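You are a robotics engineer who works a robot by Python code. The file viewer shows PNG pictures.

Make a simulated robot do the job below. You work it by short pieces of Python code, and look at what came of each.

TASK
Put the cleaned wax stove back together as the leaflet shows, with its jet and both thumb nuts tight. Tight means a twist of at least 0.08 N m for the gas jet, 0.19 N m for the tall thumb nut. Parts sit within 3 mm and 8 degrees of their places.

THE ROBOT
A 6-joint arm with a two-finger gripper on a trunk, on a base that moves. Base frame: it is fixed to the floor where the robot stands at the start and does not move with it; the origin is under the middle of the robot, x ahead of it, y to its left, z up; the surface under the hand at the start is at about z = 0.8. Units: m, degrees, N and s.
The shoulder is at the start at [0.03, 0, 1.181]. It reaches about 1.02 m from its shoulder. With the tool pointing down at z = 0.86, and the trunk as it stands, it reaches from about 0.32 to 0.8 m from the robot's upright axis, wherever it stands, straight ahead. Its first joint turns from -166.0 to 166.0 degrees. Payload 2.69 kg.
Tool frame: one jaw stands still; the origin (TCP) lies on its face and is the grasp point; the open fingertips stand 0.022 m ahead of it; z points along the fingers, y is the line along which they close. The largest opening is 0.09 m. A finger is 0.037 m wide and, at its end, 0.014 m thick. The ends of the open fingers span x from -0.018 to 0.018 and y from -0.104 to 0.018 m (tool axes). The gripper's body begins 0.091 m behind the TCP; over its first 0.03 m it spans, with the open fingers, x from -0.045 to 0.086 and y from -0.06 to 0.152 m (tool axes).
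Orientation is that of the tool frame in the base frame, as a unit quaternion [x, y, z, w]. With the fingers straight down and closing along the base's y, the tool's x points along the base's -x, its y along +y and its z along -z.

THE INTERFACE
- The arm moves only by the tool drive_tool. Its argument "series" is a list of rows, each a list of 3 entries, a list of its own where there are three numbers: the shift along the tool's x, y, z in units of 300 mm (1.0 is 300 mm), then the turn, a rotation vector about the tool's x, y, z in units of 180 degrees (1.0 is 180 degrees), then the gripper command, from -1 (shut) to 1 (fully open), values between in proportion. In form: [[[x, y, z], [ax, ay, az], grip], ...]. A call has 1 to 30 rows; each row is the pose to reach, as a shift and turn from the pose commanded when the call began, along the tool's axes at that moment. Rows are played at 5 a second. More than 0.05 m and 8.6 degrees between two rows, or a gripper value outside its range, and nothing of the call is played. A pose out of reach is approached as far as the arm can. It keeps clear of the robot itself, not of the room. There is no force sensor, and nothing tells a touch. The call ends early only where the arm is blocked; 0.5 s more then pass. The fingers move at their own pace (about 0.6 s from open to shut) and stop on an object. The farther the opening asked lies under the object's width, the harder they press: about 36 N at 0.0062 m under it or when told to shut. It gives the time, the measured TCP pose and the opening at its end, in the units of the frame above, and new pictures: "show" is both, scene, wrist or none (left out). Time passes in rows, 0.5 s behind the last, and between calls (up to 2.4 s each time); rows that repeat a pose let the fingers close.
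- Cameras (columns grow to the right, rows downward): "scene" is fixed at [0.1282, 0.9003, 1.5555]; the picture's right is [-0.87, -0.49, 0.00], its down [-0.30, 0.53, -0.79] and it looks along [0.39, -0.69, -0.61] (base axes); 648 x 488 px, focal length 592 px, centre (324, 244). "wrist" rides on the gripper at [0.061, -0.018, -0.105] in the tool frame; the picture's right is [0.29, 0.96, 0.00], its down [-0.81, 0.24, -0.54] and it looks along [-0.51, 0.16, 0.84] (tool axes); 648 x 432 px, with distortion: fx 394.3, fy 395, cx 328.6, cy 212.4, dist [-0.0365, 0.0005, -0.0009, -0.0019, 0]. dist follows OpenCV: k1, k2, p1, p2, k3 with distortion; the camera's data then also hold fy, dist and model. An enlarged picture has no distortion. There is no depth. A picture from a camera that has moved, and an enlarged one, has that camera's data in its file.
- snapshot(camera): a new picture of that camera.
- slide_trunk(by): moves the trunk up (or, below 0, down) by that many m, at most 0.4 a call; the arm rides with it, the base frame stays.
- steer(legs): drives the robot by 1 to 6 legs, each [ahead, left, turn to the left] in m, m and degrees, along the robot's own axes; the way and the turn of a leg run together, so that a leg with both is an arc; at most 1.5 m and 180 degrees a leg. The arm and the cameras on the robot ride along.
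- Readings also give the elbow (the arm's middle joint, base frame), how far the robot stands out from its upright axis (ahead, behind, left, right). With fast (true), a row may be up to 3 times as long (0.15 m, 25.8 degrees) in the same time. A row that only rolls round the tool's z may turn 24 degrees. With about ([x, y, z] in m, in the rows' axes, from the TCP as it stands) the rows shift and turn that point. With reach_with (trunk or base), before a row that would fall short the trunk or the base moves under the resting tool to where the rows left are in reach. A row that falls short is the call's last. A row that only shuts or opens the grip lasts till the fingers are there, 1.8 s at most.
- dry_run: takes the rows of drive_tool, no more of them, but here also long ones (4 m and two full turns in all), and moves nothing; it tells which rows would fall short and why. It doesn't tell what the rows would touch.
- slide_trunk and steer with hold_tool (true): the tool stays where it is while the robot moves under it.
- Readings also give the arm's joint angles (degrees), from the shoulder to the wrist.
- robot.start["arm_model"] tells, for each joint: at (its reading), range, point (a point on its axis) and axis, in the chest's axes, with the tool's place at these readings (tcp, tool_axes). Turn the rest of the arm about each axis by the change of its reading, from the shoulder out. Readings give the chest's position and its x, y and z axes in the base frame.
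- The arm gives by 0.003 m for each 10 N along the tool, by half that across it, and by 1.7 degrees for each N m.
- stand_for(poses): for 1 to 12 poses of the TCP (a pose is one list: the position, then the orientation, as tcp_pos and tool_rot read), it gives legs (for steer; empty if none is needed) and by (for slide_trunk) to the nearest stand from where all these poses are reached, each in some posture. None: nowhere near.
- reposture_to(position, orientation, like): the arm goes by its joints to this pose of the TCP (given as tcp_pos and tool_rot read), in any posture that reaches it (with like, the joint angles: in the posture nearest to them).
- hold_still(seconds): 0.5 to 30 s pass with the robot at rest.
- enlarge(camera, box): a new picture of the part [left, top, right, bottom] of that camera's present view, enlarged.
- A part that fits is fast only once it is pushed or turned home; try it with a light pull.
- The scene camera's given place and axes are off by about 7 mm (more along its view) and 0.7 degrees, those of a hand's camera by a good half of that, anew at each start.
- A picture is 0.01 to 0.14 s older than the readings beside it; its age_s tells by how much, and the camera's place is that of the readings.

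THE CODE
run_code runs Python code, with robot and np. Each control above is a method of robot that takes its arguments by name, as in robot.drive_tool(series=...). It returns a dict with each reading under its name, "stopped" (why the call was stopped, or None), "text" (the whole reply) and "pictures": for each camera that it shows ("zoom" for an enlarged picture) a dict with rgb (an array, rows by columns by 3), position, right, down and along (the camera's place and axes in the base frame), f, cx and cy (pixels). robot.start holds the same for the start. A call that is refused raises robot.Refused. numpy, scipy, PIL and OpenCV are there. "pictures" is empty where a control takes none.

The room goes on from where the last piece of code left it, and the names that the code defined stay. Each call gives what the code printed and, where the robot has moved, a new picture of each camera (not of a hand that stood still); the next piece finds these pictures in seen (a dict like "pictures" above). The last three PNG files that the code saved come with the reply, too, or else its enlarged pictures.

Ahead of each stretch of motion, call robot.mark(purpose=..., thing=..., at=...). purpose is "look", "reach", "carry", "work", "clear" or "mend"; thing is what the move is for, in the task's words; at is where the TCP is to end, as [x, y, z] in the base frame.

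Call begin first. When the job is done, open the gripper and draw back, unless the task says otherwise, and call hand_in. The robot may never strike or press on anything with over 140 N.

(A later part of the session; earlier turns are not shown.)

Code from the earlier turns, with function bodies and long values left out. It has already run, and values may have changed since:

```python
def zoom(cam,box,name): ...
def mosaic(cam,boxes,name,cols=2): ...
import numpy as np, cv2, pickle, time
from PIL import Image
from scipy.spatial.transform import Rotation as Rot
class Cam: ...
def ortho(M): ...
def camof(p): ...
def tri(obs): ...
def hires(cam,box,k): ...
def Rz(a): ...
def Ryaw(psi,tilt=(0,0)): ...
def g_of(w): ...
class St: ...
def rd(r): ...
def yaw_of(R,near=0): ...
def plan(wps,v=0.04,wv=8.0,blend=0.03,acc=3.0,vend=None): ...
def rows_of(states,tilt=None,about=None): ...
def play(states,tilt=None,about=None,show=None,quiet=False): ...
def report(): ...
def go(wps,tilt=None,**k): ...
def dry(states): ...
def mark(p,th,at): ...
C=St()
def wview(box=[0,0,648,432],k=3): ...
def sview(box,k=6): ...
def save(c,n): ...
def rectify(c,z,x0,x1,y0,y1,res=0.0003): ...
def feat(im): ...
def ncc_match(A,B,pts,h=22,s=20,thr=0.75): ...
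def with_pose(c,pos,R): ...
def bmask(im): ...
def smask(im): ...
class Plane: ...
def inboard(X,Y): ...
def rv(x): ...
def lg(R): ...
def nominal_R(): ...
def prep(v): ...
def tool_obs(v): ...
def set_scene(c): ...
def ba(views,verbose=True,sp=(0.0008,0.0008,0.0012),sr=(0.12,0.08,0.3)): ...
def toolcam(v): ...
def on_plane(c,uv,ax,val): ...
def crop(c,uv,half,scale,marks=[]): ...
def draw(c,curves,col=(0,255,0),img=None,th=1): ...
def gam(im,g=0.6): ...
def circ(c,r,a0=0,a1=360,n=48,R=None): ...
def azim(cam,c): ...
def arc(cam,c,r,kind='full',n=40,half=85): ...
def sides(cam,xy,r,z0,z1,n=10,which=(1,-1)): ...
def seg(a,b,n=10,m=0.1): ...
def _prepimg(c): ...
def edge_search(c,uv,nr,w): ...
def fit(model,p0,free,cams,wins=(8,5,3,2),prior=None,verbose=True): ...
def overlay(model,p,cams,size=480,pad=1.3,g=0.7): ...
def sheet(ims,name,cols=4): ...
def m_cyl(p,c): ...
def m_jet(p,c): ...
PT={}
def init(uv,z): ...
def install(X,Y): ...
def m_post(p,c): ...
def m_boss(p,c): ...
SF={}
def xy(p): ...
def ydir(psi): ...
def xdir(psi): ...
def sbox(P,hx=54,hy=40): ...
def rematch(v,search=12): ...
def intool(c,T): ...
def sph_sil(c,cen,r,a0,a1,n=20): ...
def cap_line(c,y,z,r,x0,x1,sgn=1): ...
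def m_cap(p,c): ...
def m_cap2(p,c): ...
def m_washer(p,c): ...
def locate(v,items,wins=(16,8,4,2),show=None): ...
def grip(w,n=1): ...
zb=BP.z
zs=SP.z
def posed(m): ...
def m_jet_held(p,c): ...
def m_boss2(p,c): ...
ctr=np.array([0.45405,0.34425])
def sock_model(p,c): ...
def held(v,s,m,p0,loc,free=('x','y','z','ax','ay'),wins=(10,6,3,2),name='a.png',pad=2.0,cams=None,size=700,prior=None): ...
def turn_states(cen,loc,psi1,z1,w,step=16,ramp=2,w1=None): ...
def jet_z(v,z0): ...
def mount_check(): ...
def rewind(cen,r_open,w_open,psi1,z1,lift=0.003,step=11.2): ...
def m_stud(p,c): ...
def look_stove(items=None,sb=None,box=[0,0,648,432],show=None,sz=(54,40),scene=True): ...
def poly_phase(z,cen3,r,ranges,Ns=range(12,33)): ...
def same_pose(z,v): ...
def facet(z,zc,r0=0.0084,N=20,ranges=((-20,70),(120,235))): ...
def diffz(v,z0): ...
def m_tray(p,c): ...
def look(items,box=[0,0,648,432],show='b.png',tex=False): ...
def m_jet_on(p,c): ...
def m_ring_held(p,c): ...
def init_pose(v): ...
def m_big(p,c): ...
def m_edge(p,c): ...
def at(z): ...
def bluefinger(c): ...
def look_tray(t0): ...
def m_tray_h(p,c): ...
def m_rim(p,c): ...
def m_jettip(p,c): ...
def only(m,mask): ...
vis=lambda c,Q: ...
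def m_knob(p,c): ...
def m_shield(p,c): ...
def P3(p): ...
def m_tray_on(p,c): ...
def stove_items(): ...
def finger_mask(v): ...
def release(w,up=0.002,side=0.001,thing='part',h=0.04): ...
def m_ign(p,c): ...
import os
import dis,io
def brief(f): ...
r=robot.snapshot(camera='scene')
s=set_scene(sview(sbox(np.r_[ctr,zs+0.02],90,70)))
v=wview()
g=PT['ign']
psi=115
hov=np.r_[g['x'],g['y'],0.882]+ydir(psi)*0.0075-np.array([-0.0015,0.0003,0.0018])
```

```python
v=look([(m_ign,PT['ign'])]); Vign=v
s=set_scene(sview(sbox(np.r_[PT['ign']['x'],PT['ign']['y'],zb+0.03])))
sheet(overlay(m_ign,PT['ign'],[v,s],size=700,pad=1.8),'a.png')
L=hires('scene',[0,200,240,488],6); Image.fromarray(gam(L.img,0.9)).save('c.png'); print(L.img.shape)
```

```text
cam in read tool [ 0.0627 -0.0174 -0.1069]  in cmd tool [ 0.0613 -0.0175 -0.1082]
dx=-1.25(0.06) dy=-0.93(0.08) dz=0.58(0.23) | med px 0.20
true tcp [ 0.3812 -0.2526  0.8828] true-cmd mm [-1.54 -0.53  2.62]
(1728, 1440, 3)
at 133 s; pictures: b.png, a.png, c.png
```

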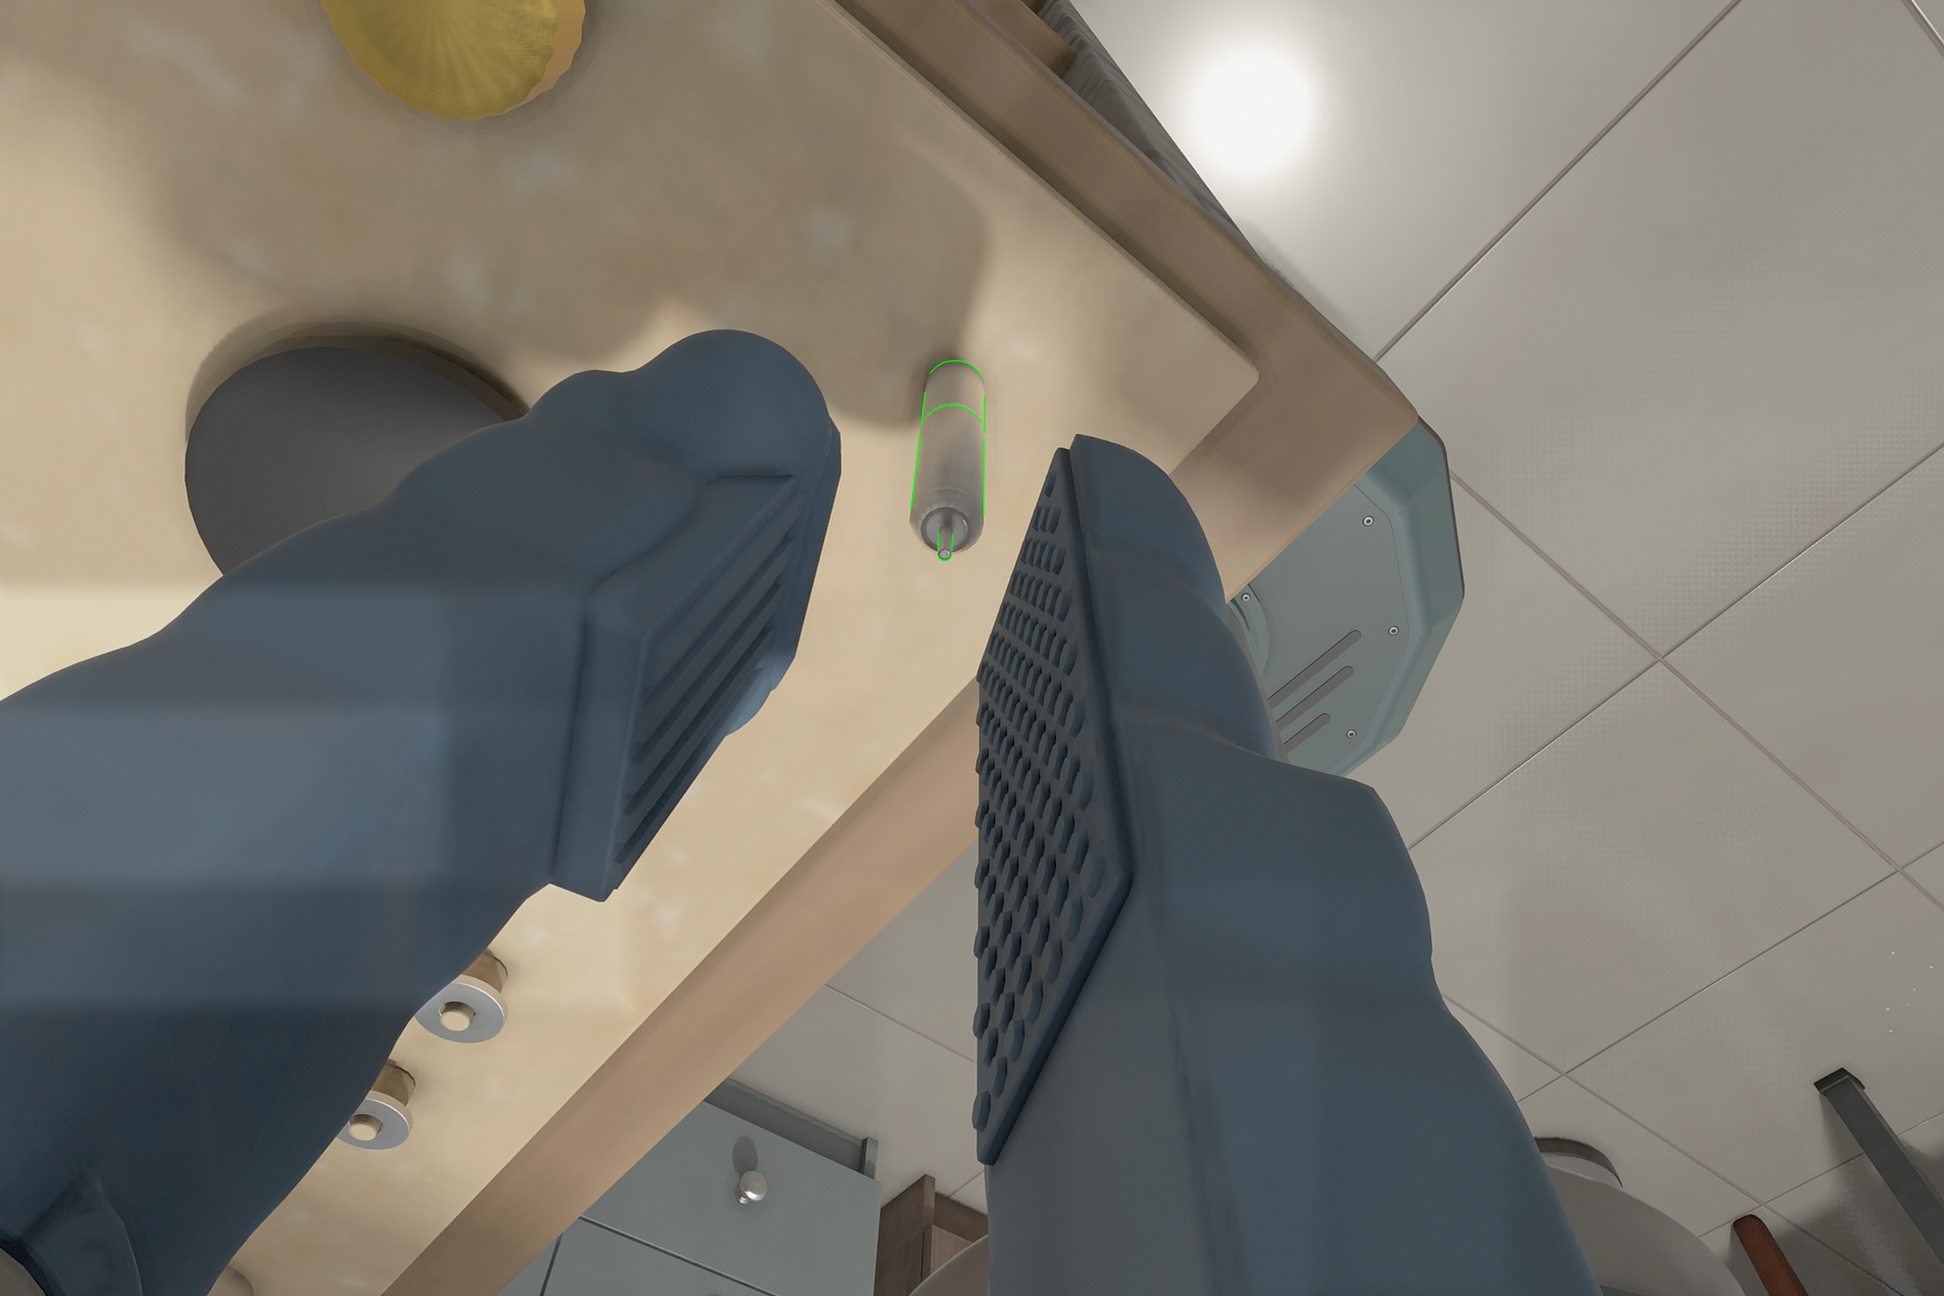

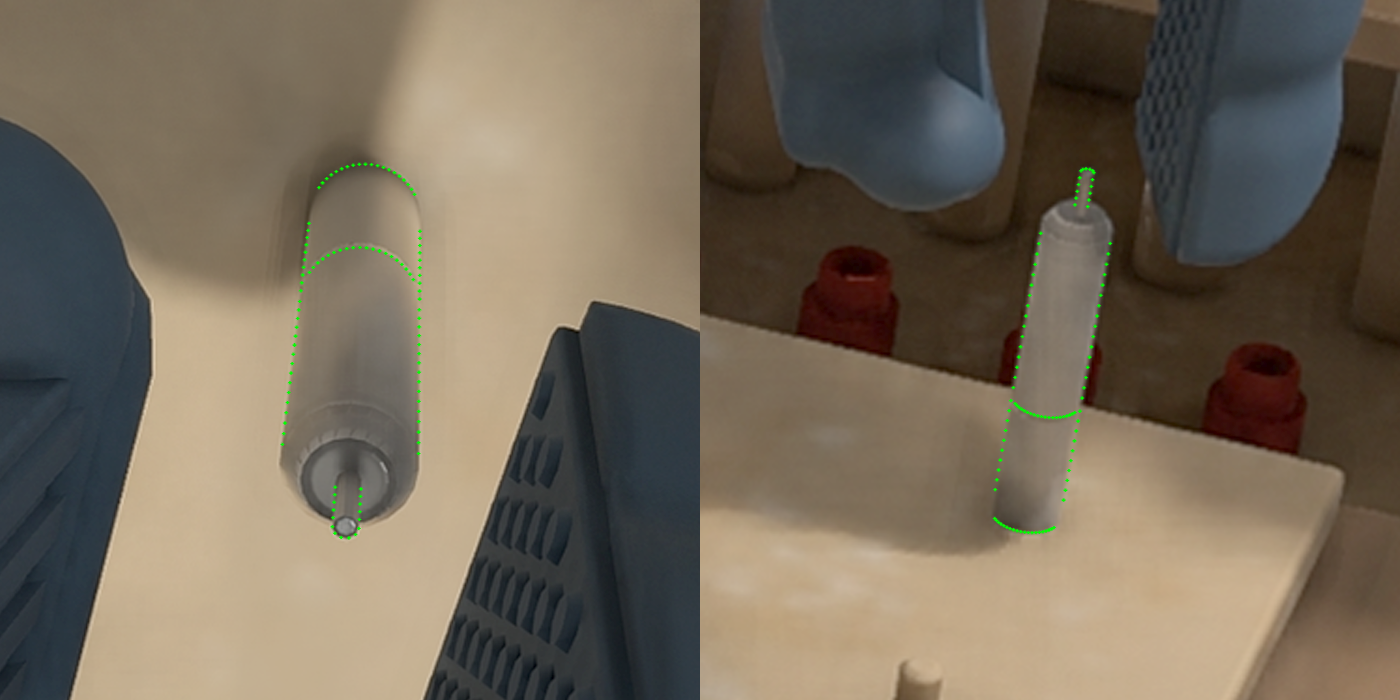

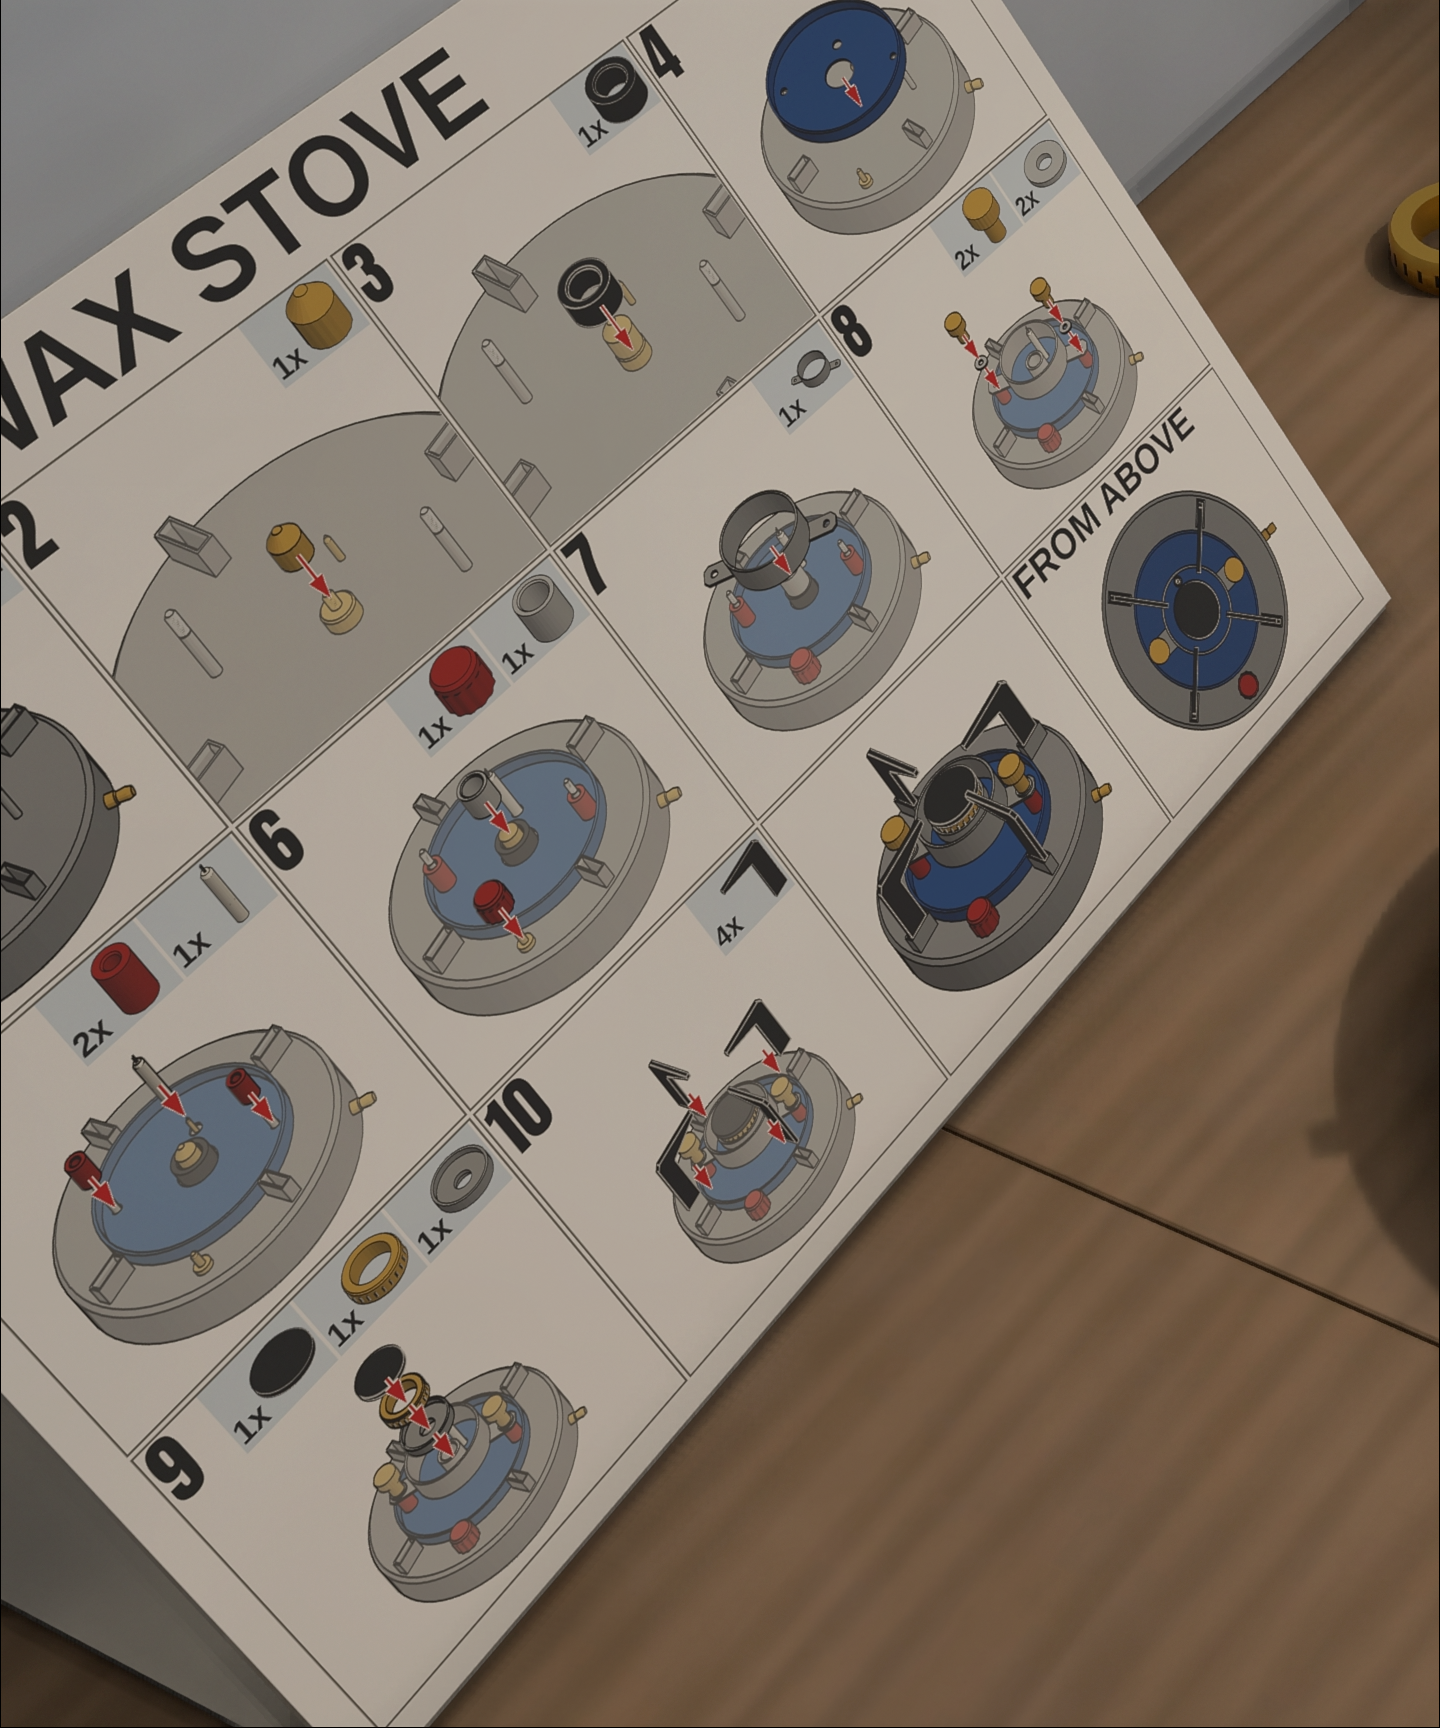

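```python
g=PT['ign']; psi=115
err=C.err.copy(); err[2]=0.0023
tg=np.r_[g['x'],g['y'],zb+0.021+0.022]+ydir(psi)*(g['r']+0.0004)-err
mark('reach','igniter',tg)
go([(tg+ydir(psi)*0.0015+[0,0,0.006],psi,0.017,0.012),(tg,psi,0.014,0.004)],acc=2)
v=look([(m_ign,PT['ign'])])
print('ign in tool',(v.T[1].T@(P3(g)-v.T[0])*1000).round(2))
s=set_scene(sview(sbox(np.r_[g['x'],g['y'],zb+0.03])))
sheet(overlay(m_ign,PT['ign'],[v,s],size=700,pad=1.8),'a.png'); os.remove('b.png')
```

```text
t 134.6 cmd [ 0.3852 -0.2501  0.8531] yaw 115.0 | meas-cmd mm [-0.63 -0.39  0.96] deg [0.16 0.04 0.16] | w 13.7 (cmd 14.0) j7 -150.4 chest z 1.1809
cam in read tool [ 0.0604 -0.0175 -0.106 ]  in cmd tool [ 0.0607 -0.0169 -0.1068]
dx=-0.89(0.07) dy=-0.11(0.09) dz=0.57(0.23) | med px 0.62
true tcp [ 0.3837 -0.2503  0.8552] true-cmd mm [-1.54 -0.16  2.03]
ign in tool [ 0.48 -4.57 42.74]
at 135 s; pictures: scene, wrist, a.png
```

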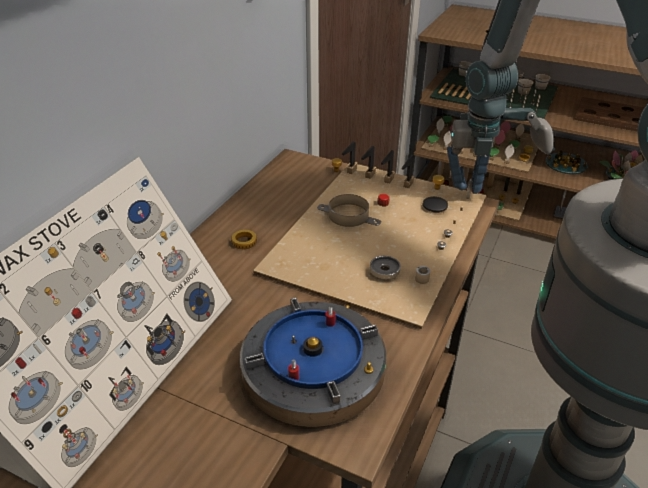

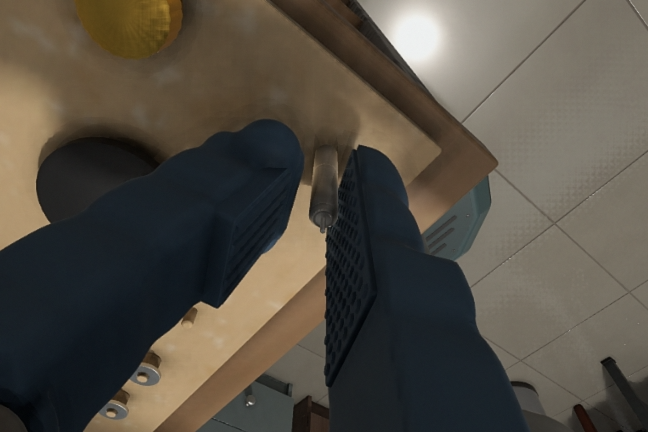

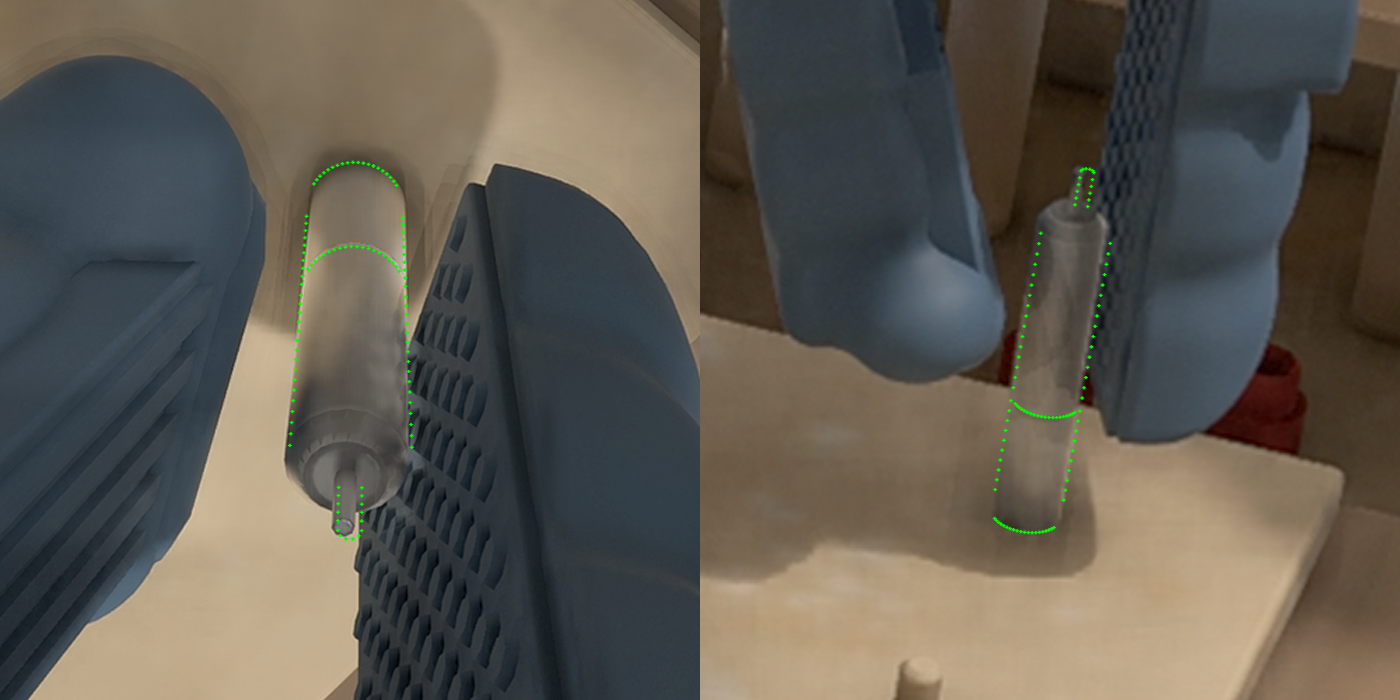

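```python
grip(0.0045)
pin=np.array([0.4889,0.3461]); loc=np.array([0.0005,-0.0042,0.0427])
errS=np.array([-0.0005,0.0002,0.0016])
hov=np.r_[pin,zs+0.015+0.005]-Ryaw(psi)@loc-errS
mark('carry','igniter',hov)
p0=C.p.copy()
go([(p0+[0,0,0.022],psi,C.w,0.012),(p0+[0.003,0.01,0.065],psi,C.w,0.03),(np.r_[hov[:2]+[-0.004,-0.07],0.942],psi,C.w),(np.r_[hov[:2],0.935],psi,C.w,0.03),(hov,psi,C.w,0.012)])
v,s=look_stove(sb=np.r_[pin,zs+0.035])
q,l=held(v,s,m_ign,PT['ign'],loc,size=900,pad=1.9)
print(SF['pin'])
```

```text
t 135.4 cmd [ 0.3852 -0.2501  0.8531] yaw 115.0 | meas-cmd mm [-0.63 -0.89  0.76] deg [0.28 0.23 0.  ] | w 7.2 (cmd 4.5) j7 -150.6 chest z 1.1809
t 141.3 cmd [0.4854 0.3446 0.9075] yaw 115.0 | meas-cmd mm [-0.08  1.72  1.46] deg [0.   0.   0.07] | w 7.3 (cmd 4.5) j7 -77.8 chest z 1.1806
cam in read tool [ 0.0615 -0.0173 -0.1057]  in cmd tool [ 0.0599 -0.018  -0.1072]
dx=0.13(0.01) dy=-0.67(0.02) dz=0.28(0.02) | med px 0.43
true tcp [0.4852 0.3448 0.9096] true-cmd mm [-0.17  0.27  2.02]
x=489.48(0.03) y=346.44(0.02) z=866.23(0.04) ax=-0.17(0.05) ay=-0.96(0.06) | med px 0.37
in tool [ 0.41 -4.61 43.32] tilt [0.8 0.6]
{'x': np.float64(0.4889012061963134), 'y': np.float64(0.3463931493681409), 'z': np.float64(0.8464353340794979), 'h': np.float64(0.015244579036022667), 'r': np.float64(0.001768182253900705), 'rt': 0.0006}
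at 141 s; pictures: scene, wrist, a.png
```

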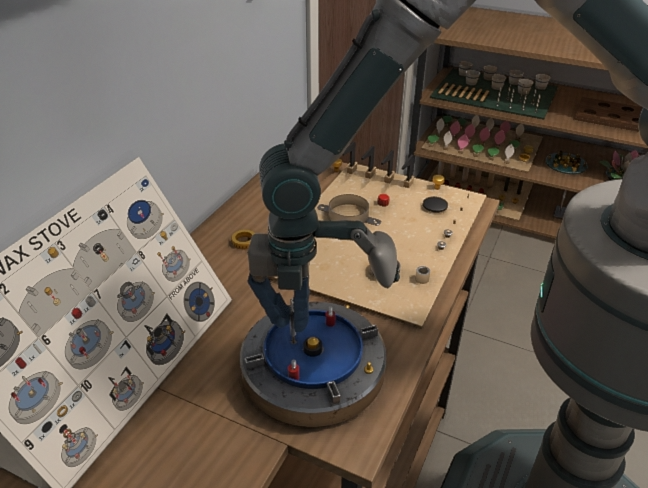

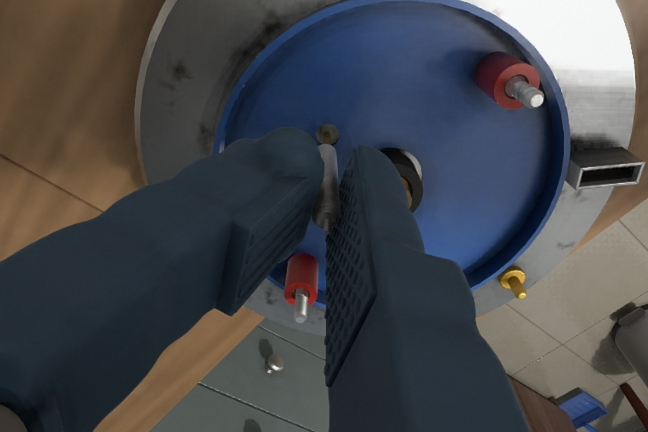

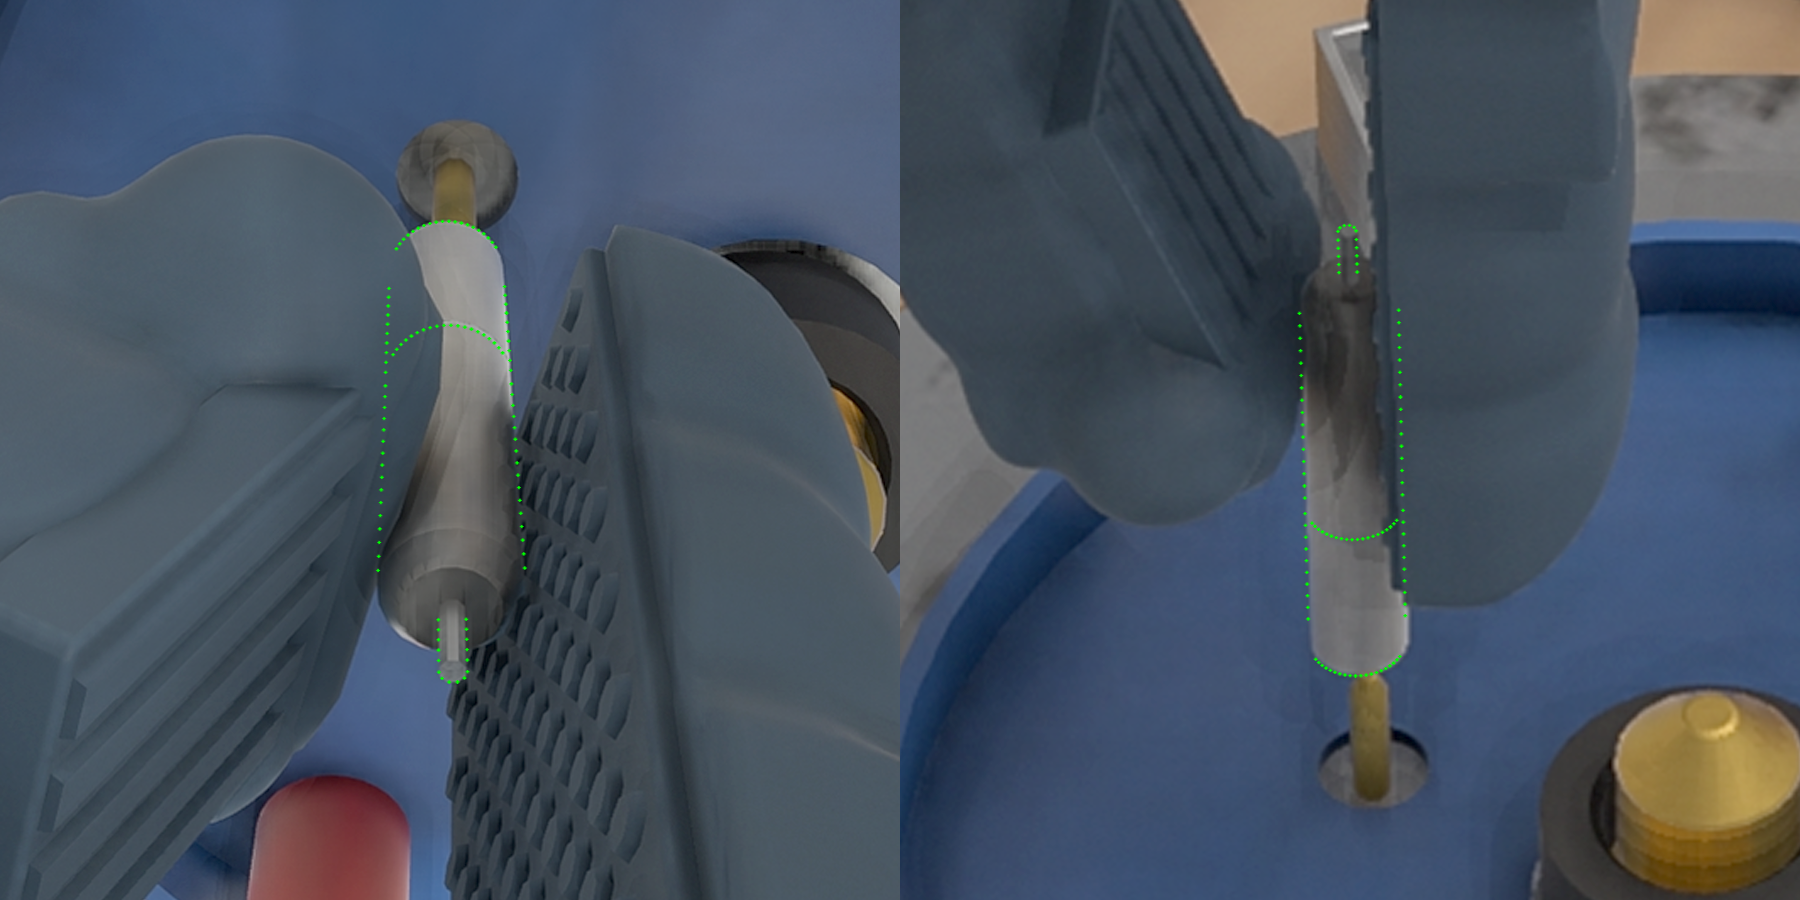

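```python
def m_pinlow(p,c):
    return sides(c,(p['x'],p['y']),p['r'],p['z']+0.003,p['z']+0.009,12)+[arc(c,(p['x'],p['y'],p['z']),p['r'],'front',half=60,n=20)]
pp=fit(m_pinlow,dict(SF['pin']),['x','y','r'],[v,s],wins=(6,3,2))
def m_hole(p,c): return [arc(c,(p['x'],p['y'],zs+0.0019),p['r'],(-75,75)),arc(c,(p['x'],p['y'],zs+0.0019),p['r'],(100,140),n=16),arc(c,(p['x'],p['y'],zs+0.0019),p['r'],(-140,-100),n=16)]
hh=fit(m_hole,dict(x=0.4889,y=0.3461,r=0.0051),['x','y','r'],[v,s],wins=(6,3,2))
sheet(overlay(m_pinlow,pp,[v,s],size=500,pad=3)+overlay(m_hole,hh,[v,s],size=500,pad=2),'a.png',cols=2)
```

```text
x=489.08(0.03) y=345.86(0.04) r=1.70(0.02) | med px 0.25
x=489.30(0.02) y=345.18(0.03) r=5.08(0.02) | med px 0.27
at 141 s; pictures: a.png
```

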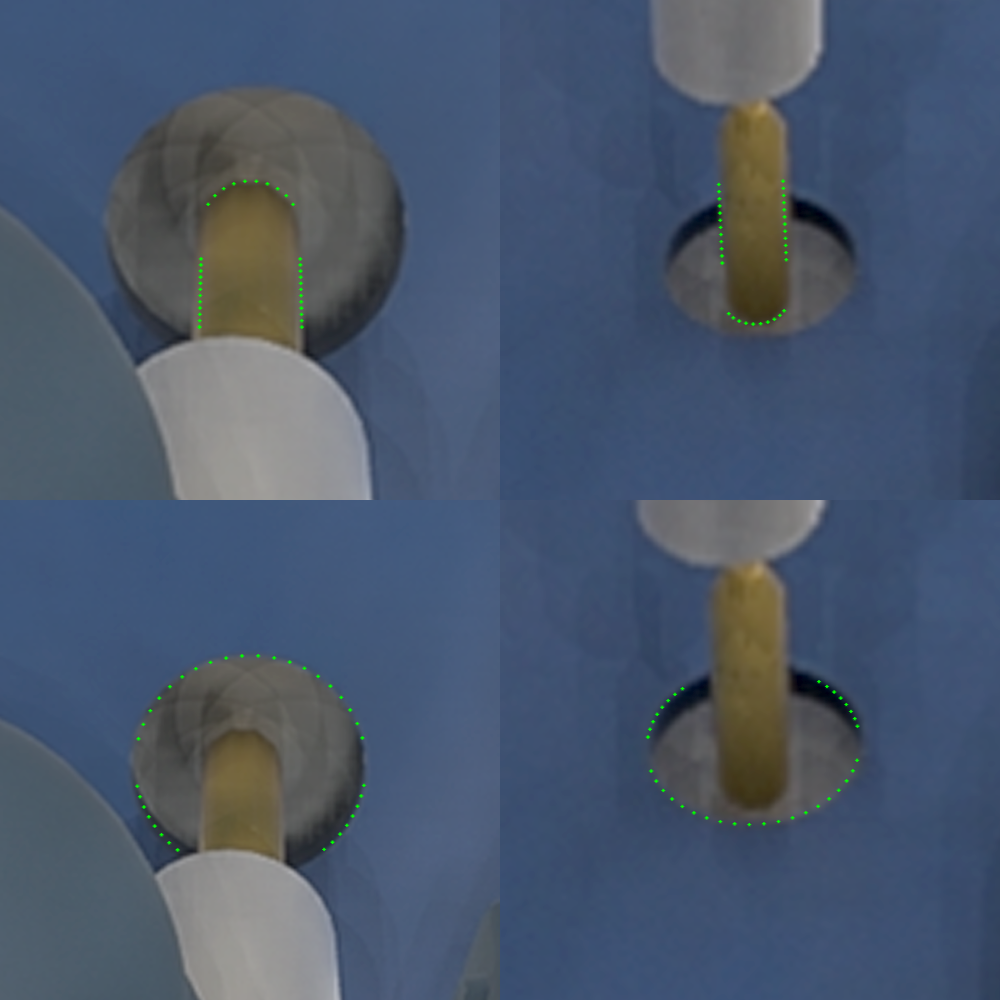

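```python
def aim(q,l,target,tilt=None,psi=None):
    """commanded TCP that brings the held part's origin (world q, in-tool l) to target"""
    tilt=C.tilt if tilt is None else np.array(tilt); psi=C.psi if psi is None else psi
    return C.p+(np.array(target)-np.array([q['x'],q['y'],q['z']]))-(Ryaw(psi,tilt)-Ryaw(C.psi,C.tilt))@l
tl=np.array([0.17,0.9])
pA=aim(q,l,[0.48908,0.34585,zs+0.017],tl); pB=aim(q,l,[0.48908,0.34585,zs+0.004],tl)
mark('carry','igniter',pB)
play([np.r_[(C.p+pA)/2,psi,C.w],np.r_[pA,psi,C.w]],tilt=tl,quiet=True) if False else None
st=[np.r_[pA+[0,0,0.001],psi,C.w],np.r_[pA,psi,C.w]]+[np.r_[pA+(pB-pA)*u,psi,C.w] for u in (0.12,0.25,0.4,0.6,0.8,1.0)]
brief(rows_of)
```

```text
rows_of : Ryaw C .psi C .tilt ()2 ->R0; build_li ->rows; len states ()1 ->n; np .zeros 3 ()1 ->prev; enumerate states ()1 get_iter extended for_iter unpack_s ->i, s; tilt pop_jump C .tilt jump_for C .tilt np .array tilt ()1 C .tilt - i 1 + * n / + ->tl; Ryaw s 3 [] tl ()2 ->R; R0 .T s None 3 binary_s C .p - @ ->d; about pop_jump R0 .T s None 3 binary_s R, about @ + C .p - @ about - ->d; Rot .from_matrix R0 .T R @ ()1 .as_rotvec ()0 ->rv; np .linalg .norm rv ()1 ->an; an 1e-06 bool(>) pop_jump rv 1 2 np .pi * an / - * ->alt; np .linalg .norm alt, prev - ()1 np .linalg .norm rv, prev - ()1 bool(<) pop_jump alt ->rv; rv ->prev; rows .append d 0.3 / .tolist ()0 rv np .pi / .tolist ()0 g_of s 4 [] ()1 build_li ()1 extended jump_bac end_for rows return_v
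at 141 s; pictures: none, as the robot has not moved
```

```python
code='''
def rows7(states):
    R0=Ryaw(C.psi,C.tilt); rows=[]; prev=np.zeros(3)
    for s in states:
        R=Ryaw(s[3],s[5:7]); d=R0.T@(s[:3]-C.p); r=Rot.from_matrix(R0.T@R).as_rotvec(); an=np.linalg.norm(r)
        if an>1e-6:
            alt=r*(1-2*np.pi/an)
            if np.linalg.norm(alt-prev)<np.linalg.norm(r-prev): r=alt
        prev=r; rows.append([(d/0.3).tolist(),(r/np.pi).tolist(),g_of(s[4])])
    return rows
def play7(states,quiet=False):
    states=np.array([np.r_[s,C.tilt] if len(s)==5 else s for s in states]); r=None
    n=int(np.ceil(len(states)/30))
    for ch in np.array_split(states,n):
        r=robot.drive_tool(series=rows7(ch))
        C.p=ch[-1][:3].copy(); C.psi=ch[-1][3]; C.w=ch[-1][4]; C.tilt=ch[-1][5:7].copy()
        C.m=rd(r); C.log.append((C.p.copy(),C.psi,C.w,C.tilt.copy(),C.m))
        if r['stopped']:
            print('STOPPED',r['text']); raise RuntimeError('stopped')
    if not quiet: report()
    return r
def plan7(wps,v=0.04,wv=8.0,acc=3.0):
    """wps: (pos,yaw,opening[,speed[,tilt]])"""
    pts=[np.r_[C.p,C.psi,C.w,C.tilt]]; vs=[]
    for q in wps:
        pts.append(np.r_[q[0],q[1],q[2],q[4] if len(q)>4 else pts[-1][5:7]]); vs.append(q[3] if len(q)>3 and q[3] else v)
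    pts=np.array(pts,float)
    T=[max(np.linalg.norm(b[:3]-a[:3])/vv,np.linalg.norm((b-a)[[3,5,6]])/wv,abs(b[4]-a[4])/0.03,1e-3) for a,b,vv in zip(pts[:-1],pts[1:],vs)]
    tt=np.r_[0,np.cumsum(T)]; dt=0.02; h=acc/2
    ts=np.arange(-acc-1,tt[-1]+acc+1,dt)
    X=np.stack([np.interp(ts,tt,pts[:,k]) for k in range(7)],1)
    m=max(int(acc/dt),1); ker=np.hanning(m+2)[1:-1]; ker/=ker.sum()
    Xs=np.stack([np.convolve(np.r_[np.full(m,X[0,k]),X[:,k],np.full(m,X[-1,k])],ker,'same')[m:-m] for k in range(7)],1)
    a0,a1=-h*0.7,tt[-1]+h*0.7; n=max(int(np.ceil(a1-a0)),1); tq=a0+(a1-a0)*np.arange(1,n+1)/n
    out=np.stack([np.interp(tq,ts,Xs[:,k]) for k in range(7)],1); out[-1]=pts[-1]
    return out
def go7(wps,**k): return play7(plan7(wps,**k))
def aim(q,l,target,tilt=None,psi=None):
    tilt=C.tilt if tilt is None else np.array(tilt); psi=C.psi if psi is None else psi
    return C.p+(np.array(target)-np.array([q['x'],q['y'],q['z']]))-(Ryaw(psi,tilt)-Ryaw(C.psi,C.tilt))@l
'''
open('lib7.py','w').write(code); exec(code)
play7([np.r_[s_,tl] for s_ in st])
v,s=look_stove(sb=np.r_[pin,zs+0.025])
q,l=held(v,s,m_ign,PT['ign'],l,size=900,pad=1.9)
```

```text
t 143.2 cmd [0.4857 0.3439 0.8918] yaw 115.0 | meas-cmd mm [-1.07 -0.76  1.3 ] deg [-0.03 -0.04  0.01] | w 7.3 (cmd 4.5) j7 -79.3 chest z 1.1806
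cam in read tool [ 0.0592 -0.0183 -0.1063]  in cmd tool [ 0.0594 -0.0169 -0.1076]
dx=0.84(0.01) dy=-0.29(0.02) dz=0.27(0.02) | med px 0.32
true tcp [0.4856 0.3437 0.8939] true-cmd mm [-0.05 -0.16  2.06]
x=489.33(0.03) y=345.48(0.03) z=850.57(0.05) ax=0.13(0.07) ay=-0.19(0.08) | med px 0.43
in tool [ 0.35 -4.61 43.25] tilt [ 0.2 -0. ]
at 143 s; pictures: scene, wrist, a.png
```

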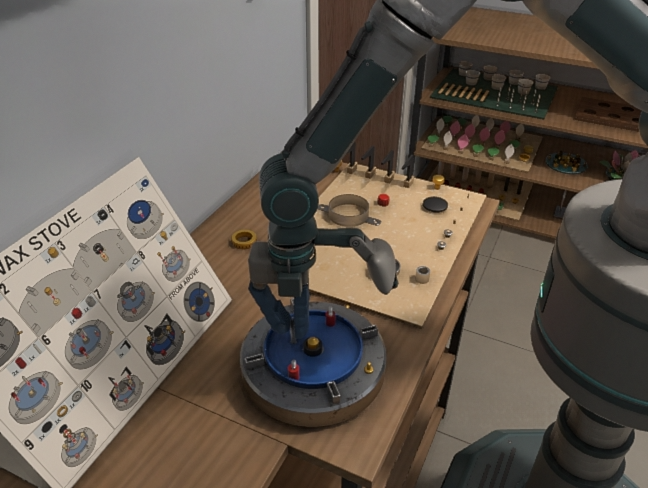

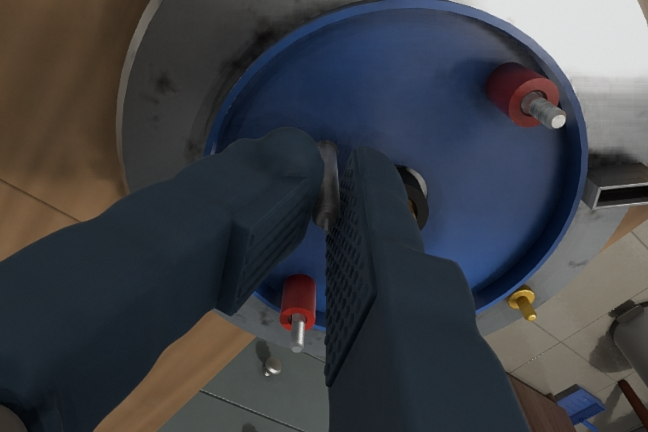

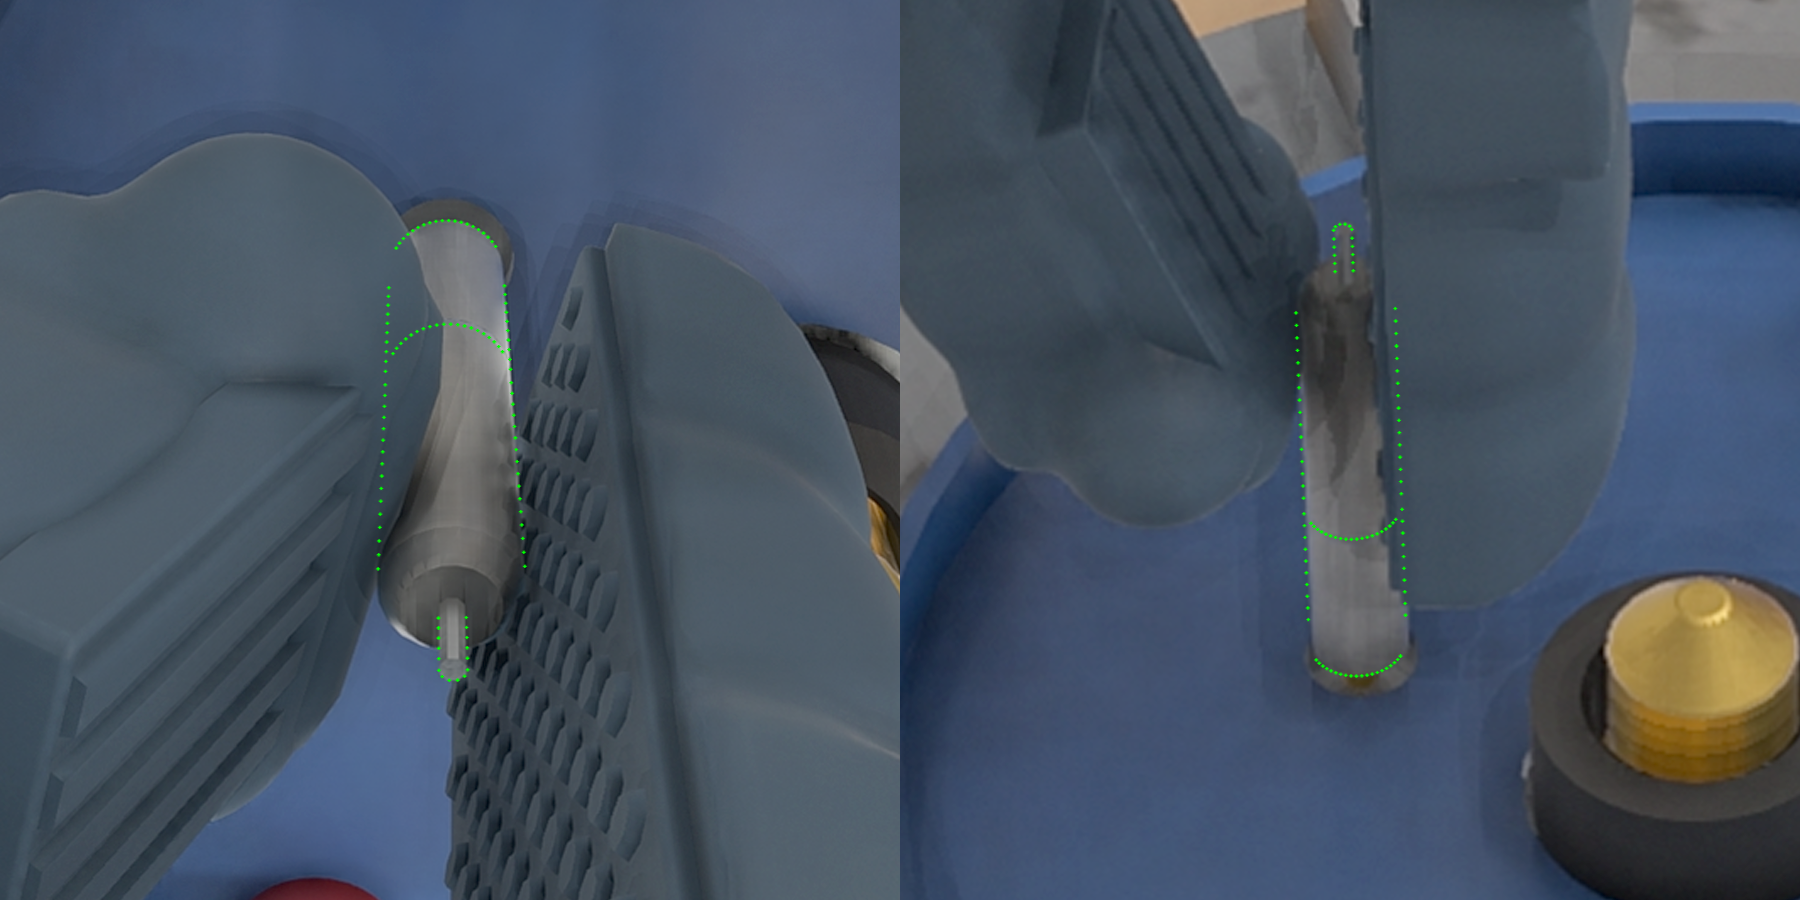

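```python
pB=aim(q,l,[0.48925,0.34555,zs-0.002])
mark('work','igniter',pB)
p0=C.p.copy(); play7([np.r_[p0+(pB-p0)*u,psi,C.w] for u in (0.3,0.6,0.85,1.0)])
v,s=look_stove(sb=np.r_[pin,zs+0.025])
q,l=held(v,s,m_ign,PT['ign'],l,size=900,pad=1.9)
```

```text
t 144.1 cmd [0.4856 0.3439 0.8857] yaw 115.0 | meas-cmd mm [0.72 0.17 4.53] deg [-0.13  0.02  0.01] | w 7.3 (cmd 4.5) j7 -79.1 chest z 1.1807
cam in read tool [ 0.0599 -0.0172 -0.1049]  in cmd tool [ 0.0598 -0.018  -0.1095]
dx=-0.58(0.01) dy=-0.46(0.02) dz=-0.24(0.02) | med px 0.39
true tcp [0.4854 0.3441 0.8899] true-cmd mm [-0.14  0.16  4.27]
x=489.37(0.04) y=345.56(0.03) z=847.51(0.07) ax=-0.92(0.14) ay=-0.99(0.12) | med px 0.42
in tool [ 0.69 -4.67 42.37] tilt [0.5 1.3]
at 144 s; pictures: scene, wrist, a.png
```

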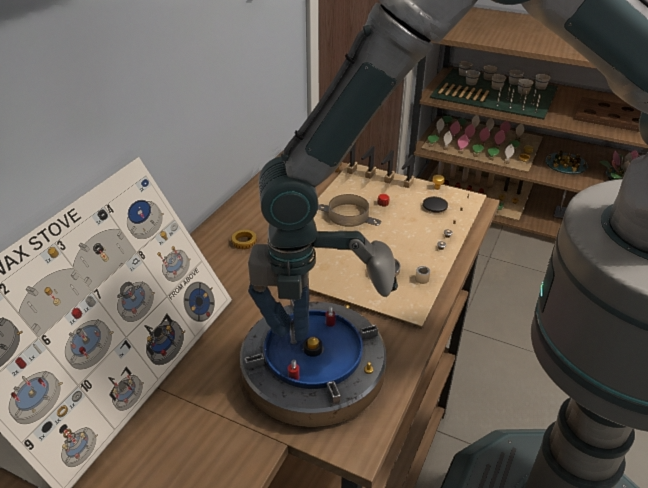

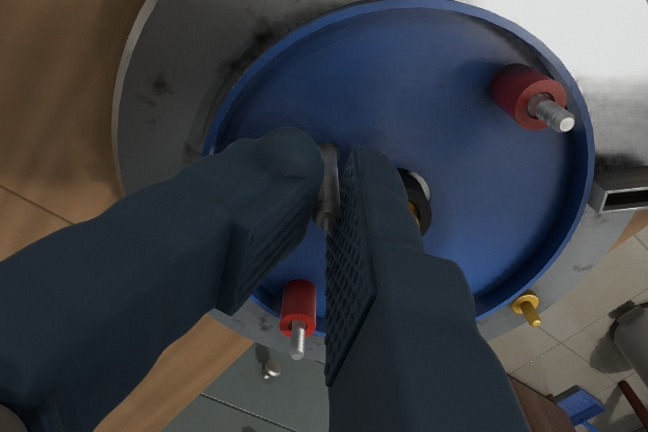

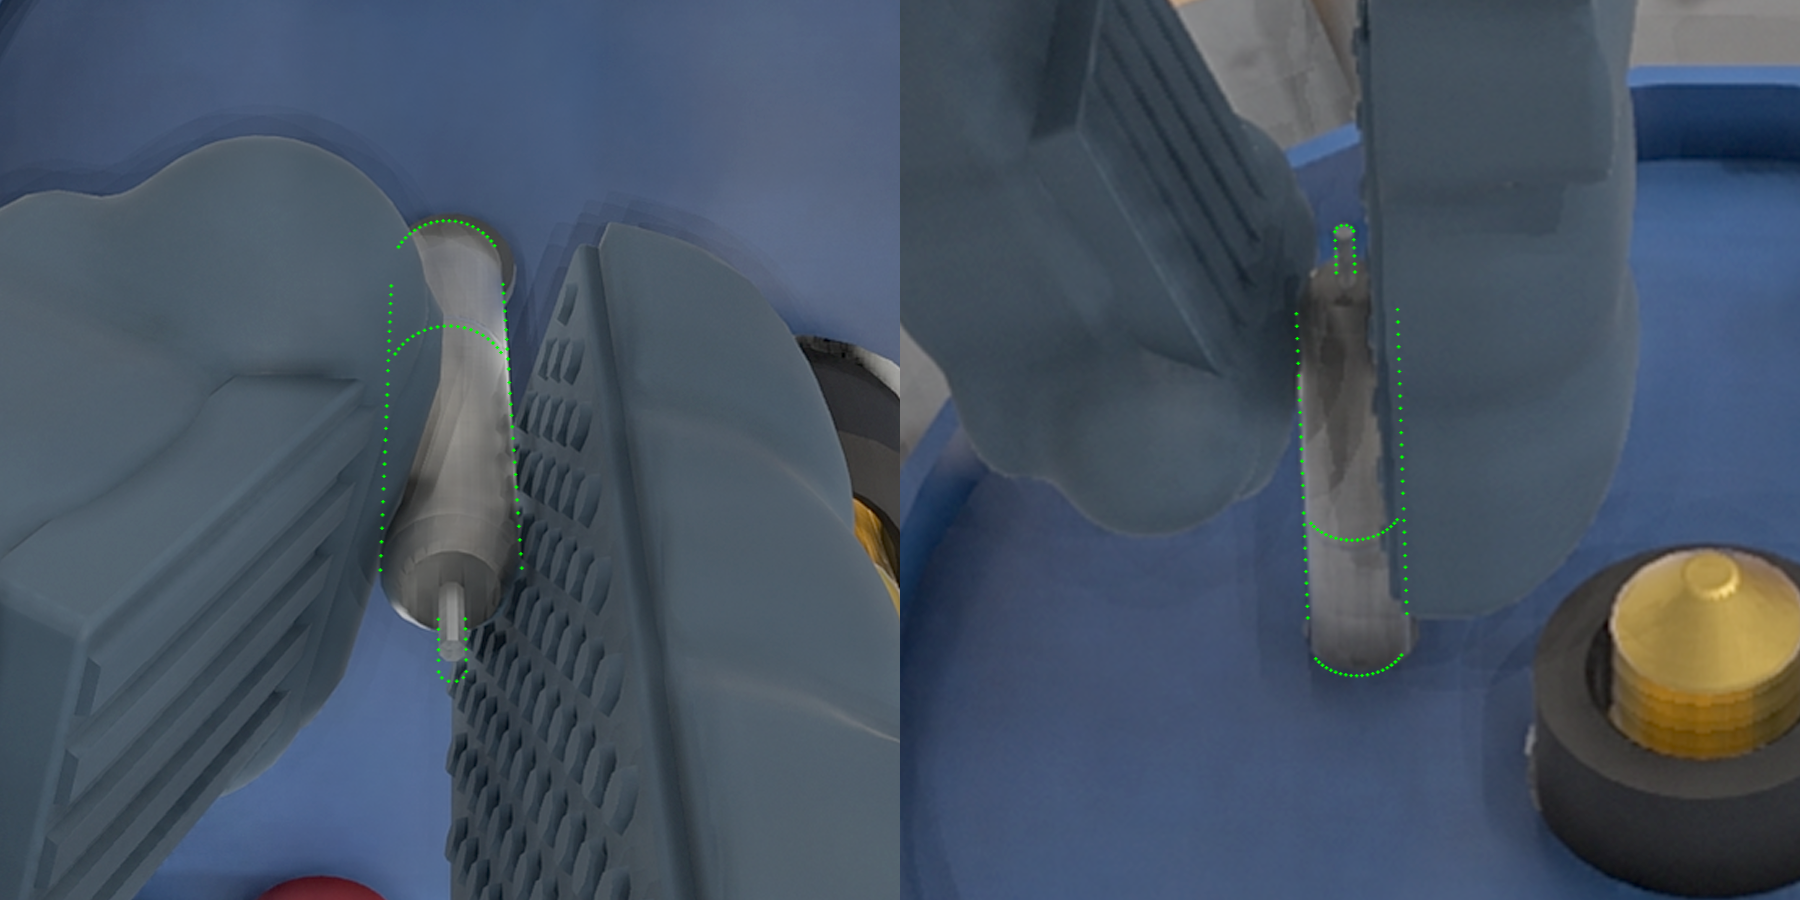

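```python
def m_ign2(p,c):
    cu=m_ign(p,c); return cu[2:4]+cu[5:]
q2,l2=held(v,s,m_ign2,PT['ign'],np.array([0.00035,-0.0046,0.0433]),size=700,pad=1.9,wins=(5,3,2))
```

```text
x=489.26(0.13) y=345.93(0.09) z=846.64(0.08) ax=0.09(0.18) ay=-0.37(0.20) | med px 0.38
in tool [ 0.32 -4.73 43.24] tilt [0.4 0.1]
at 144 s; pictures: a.png
```

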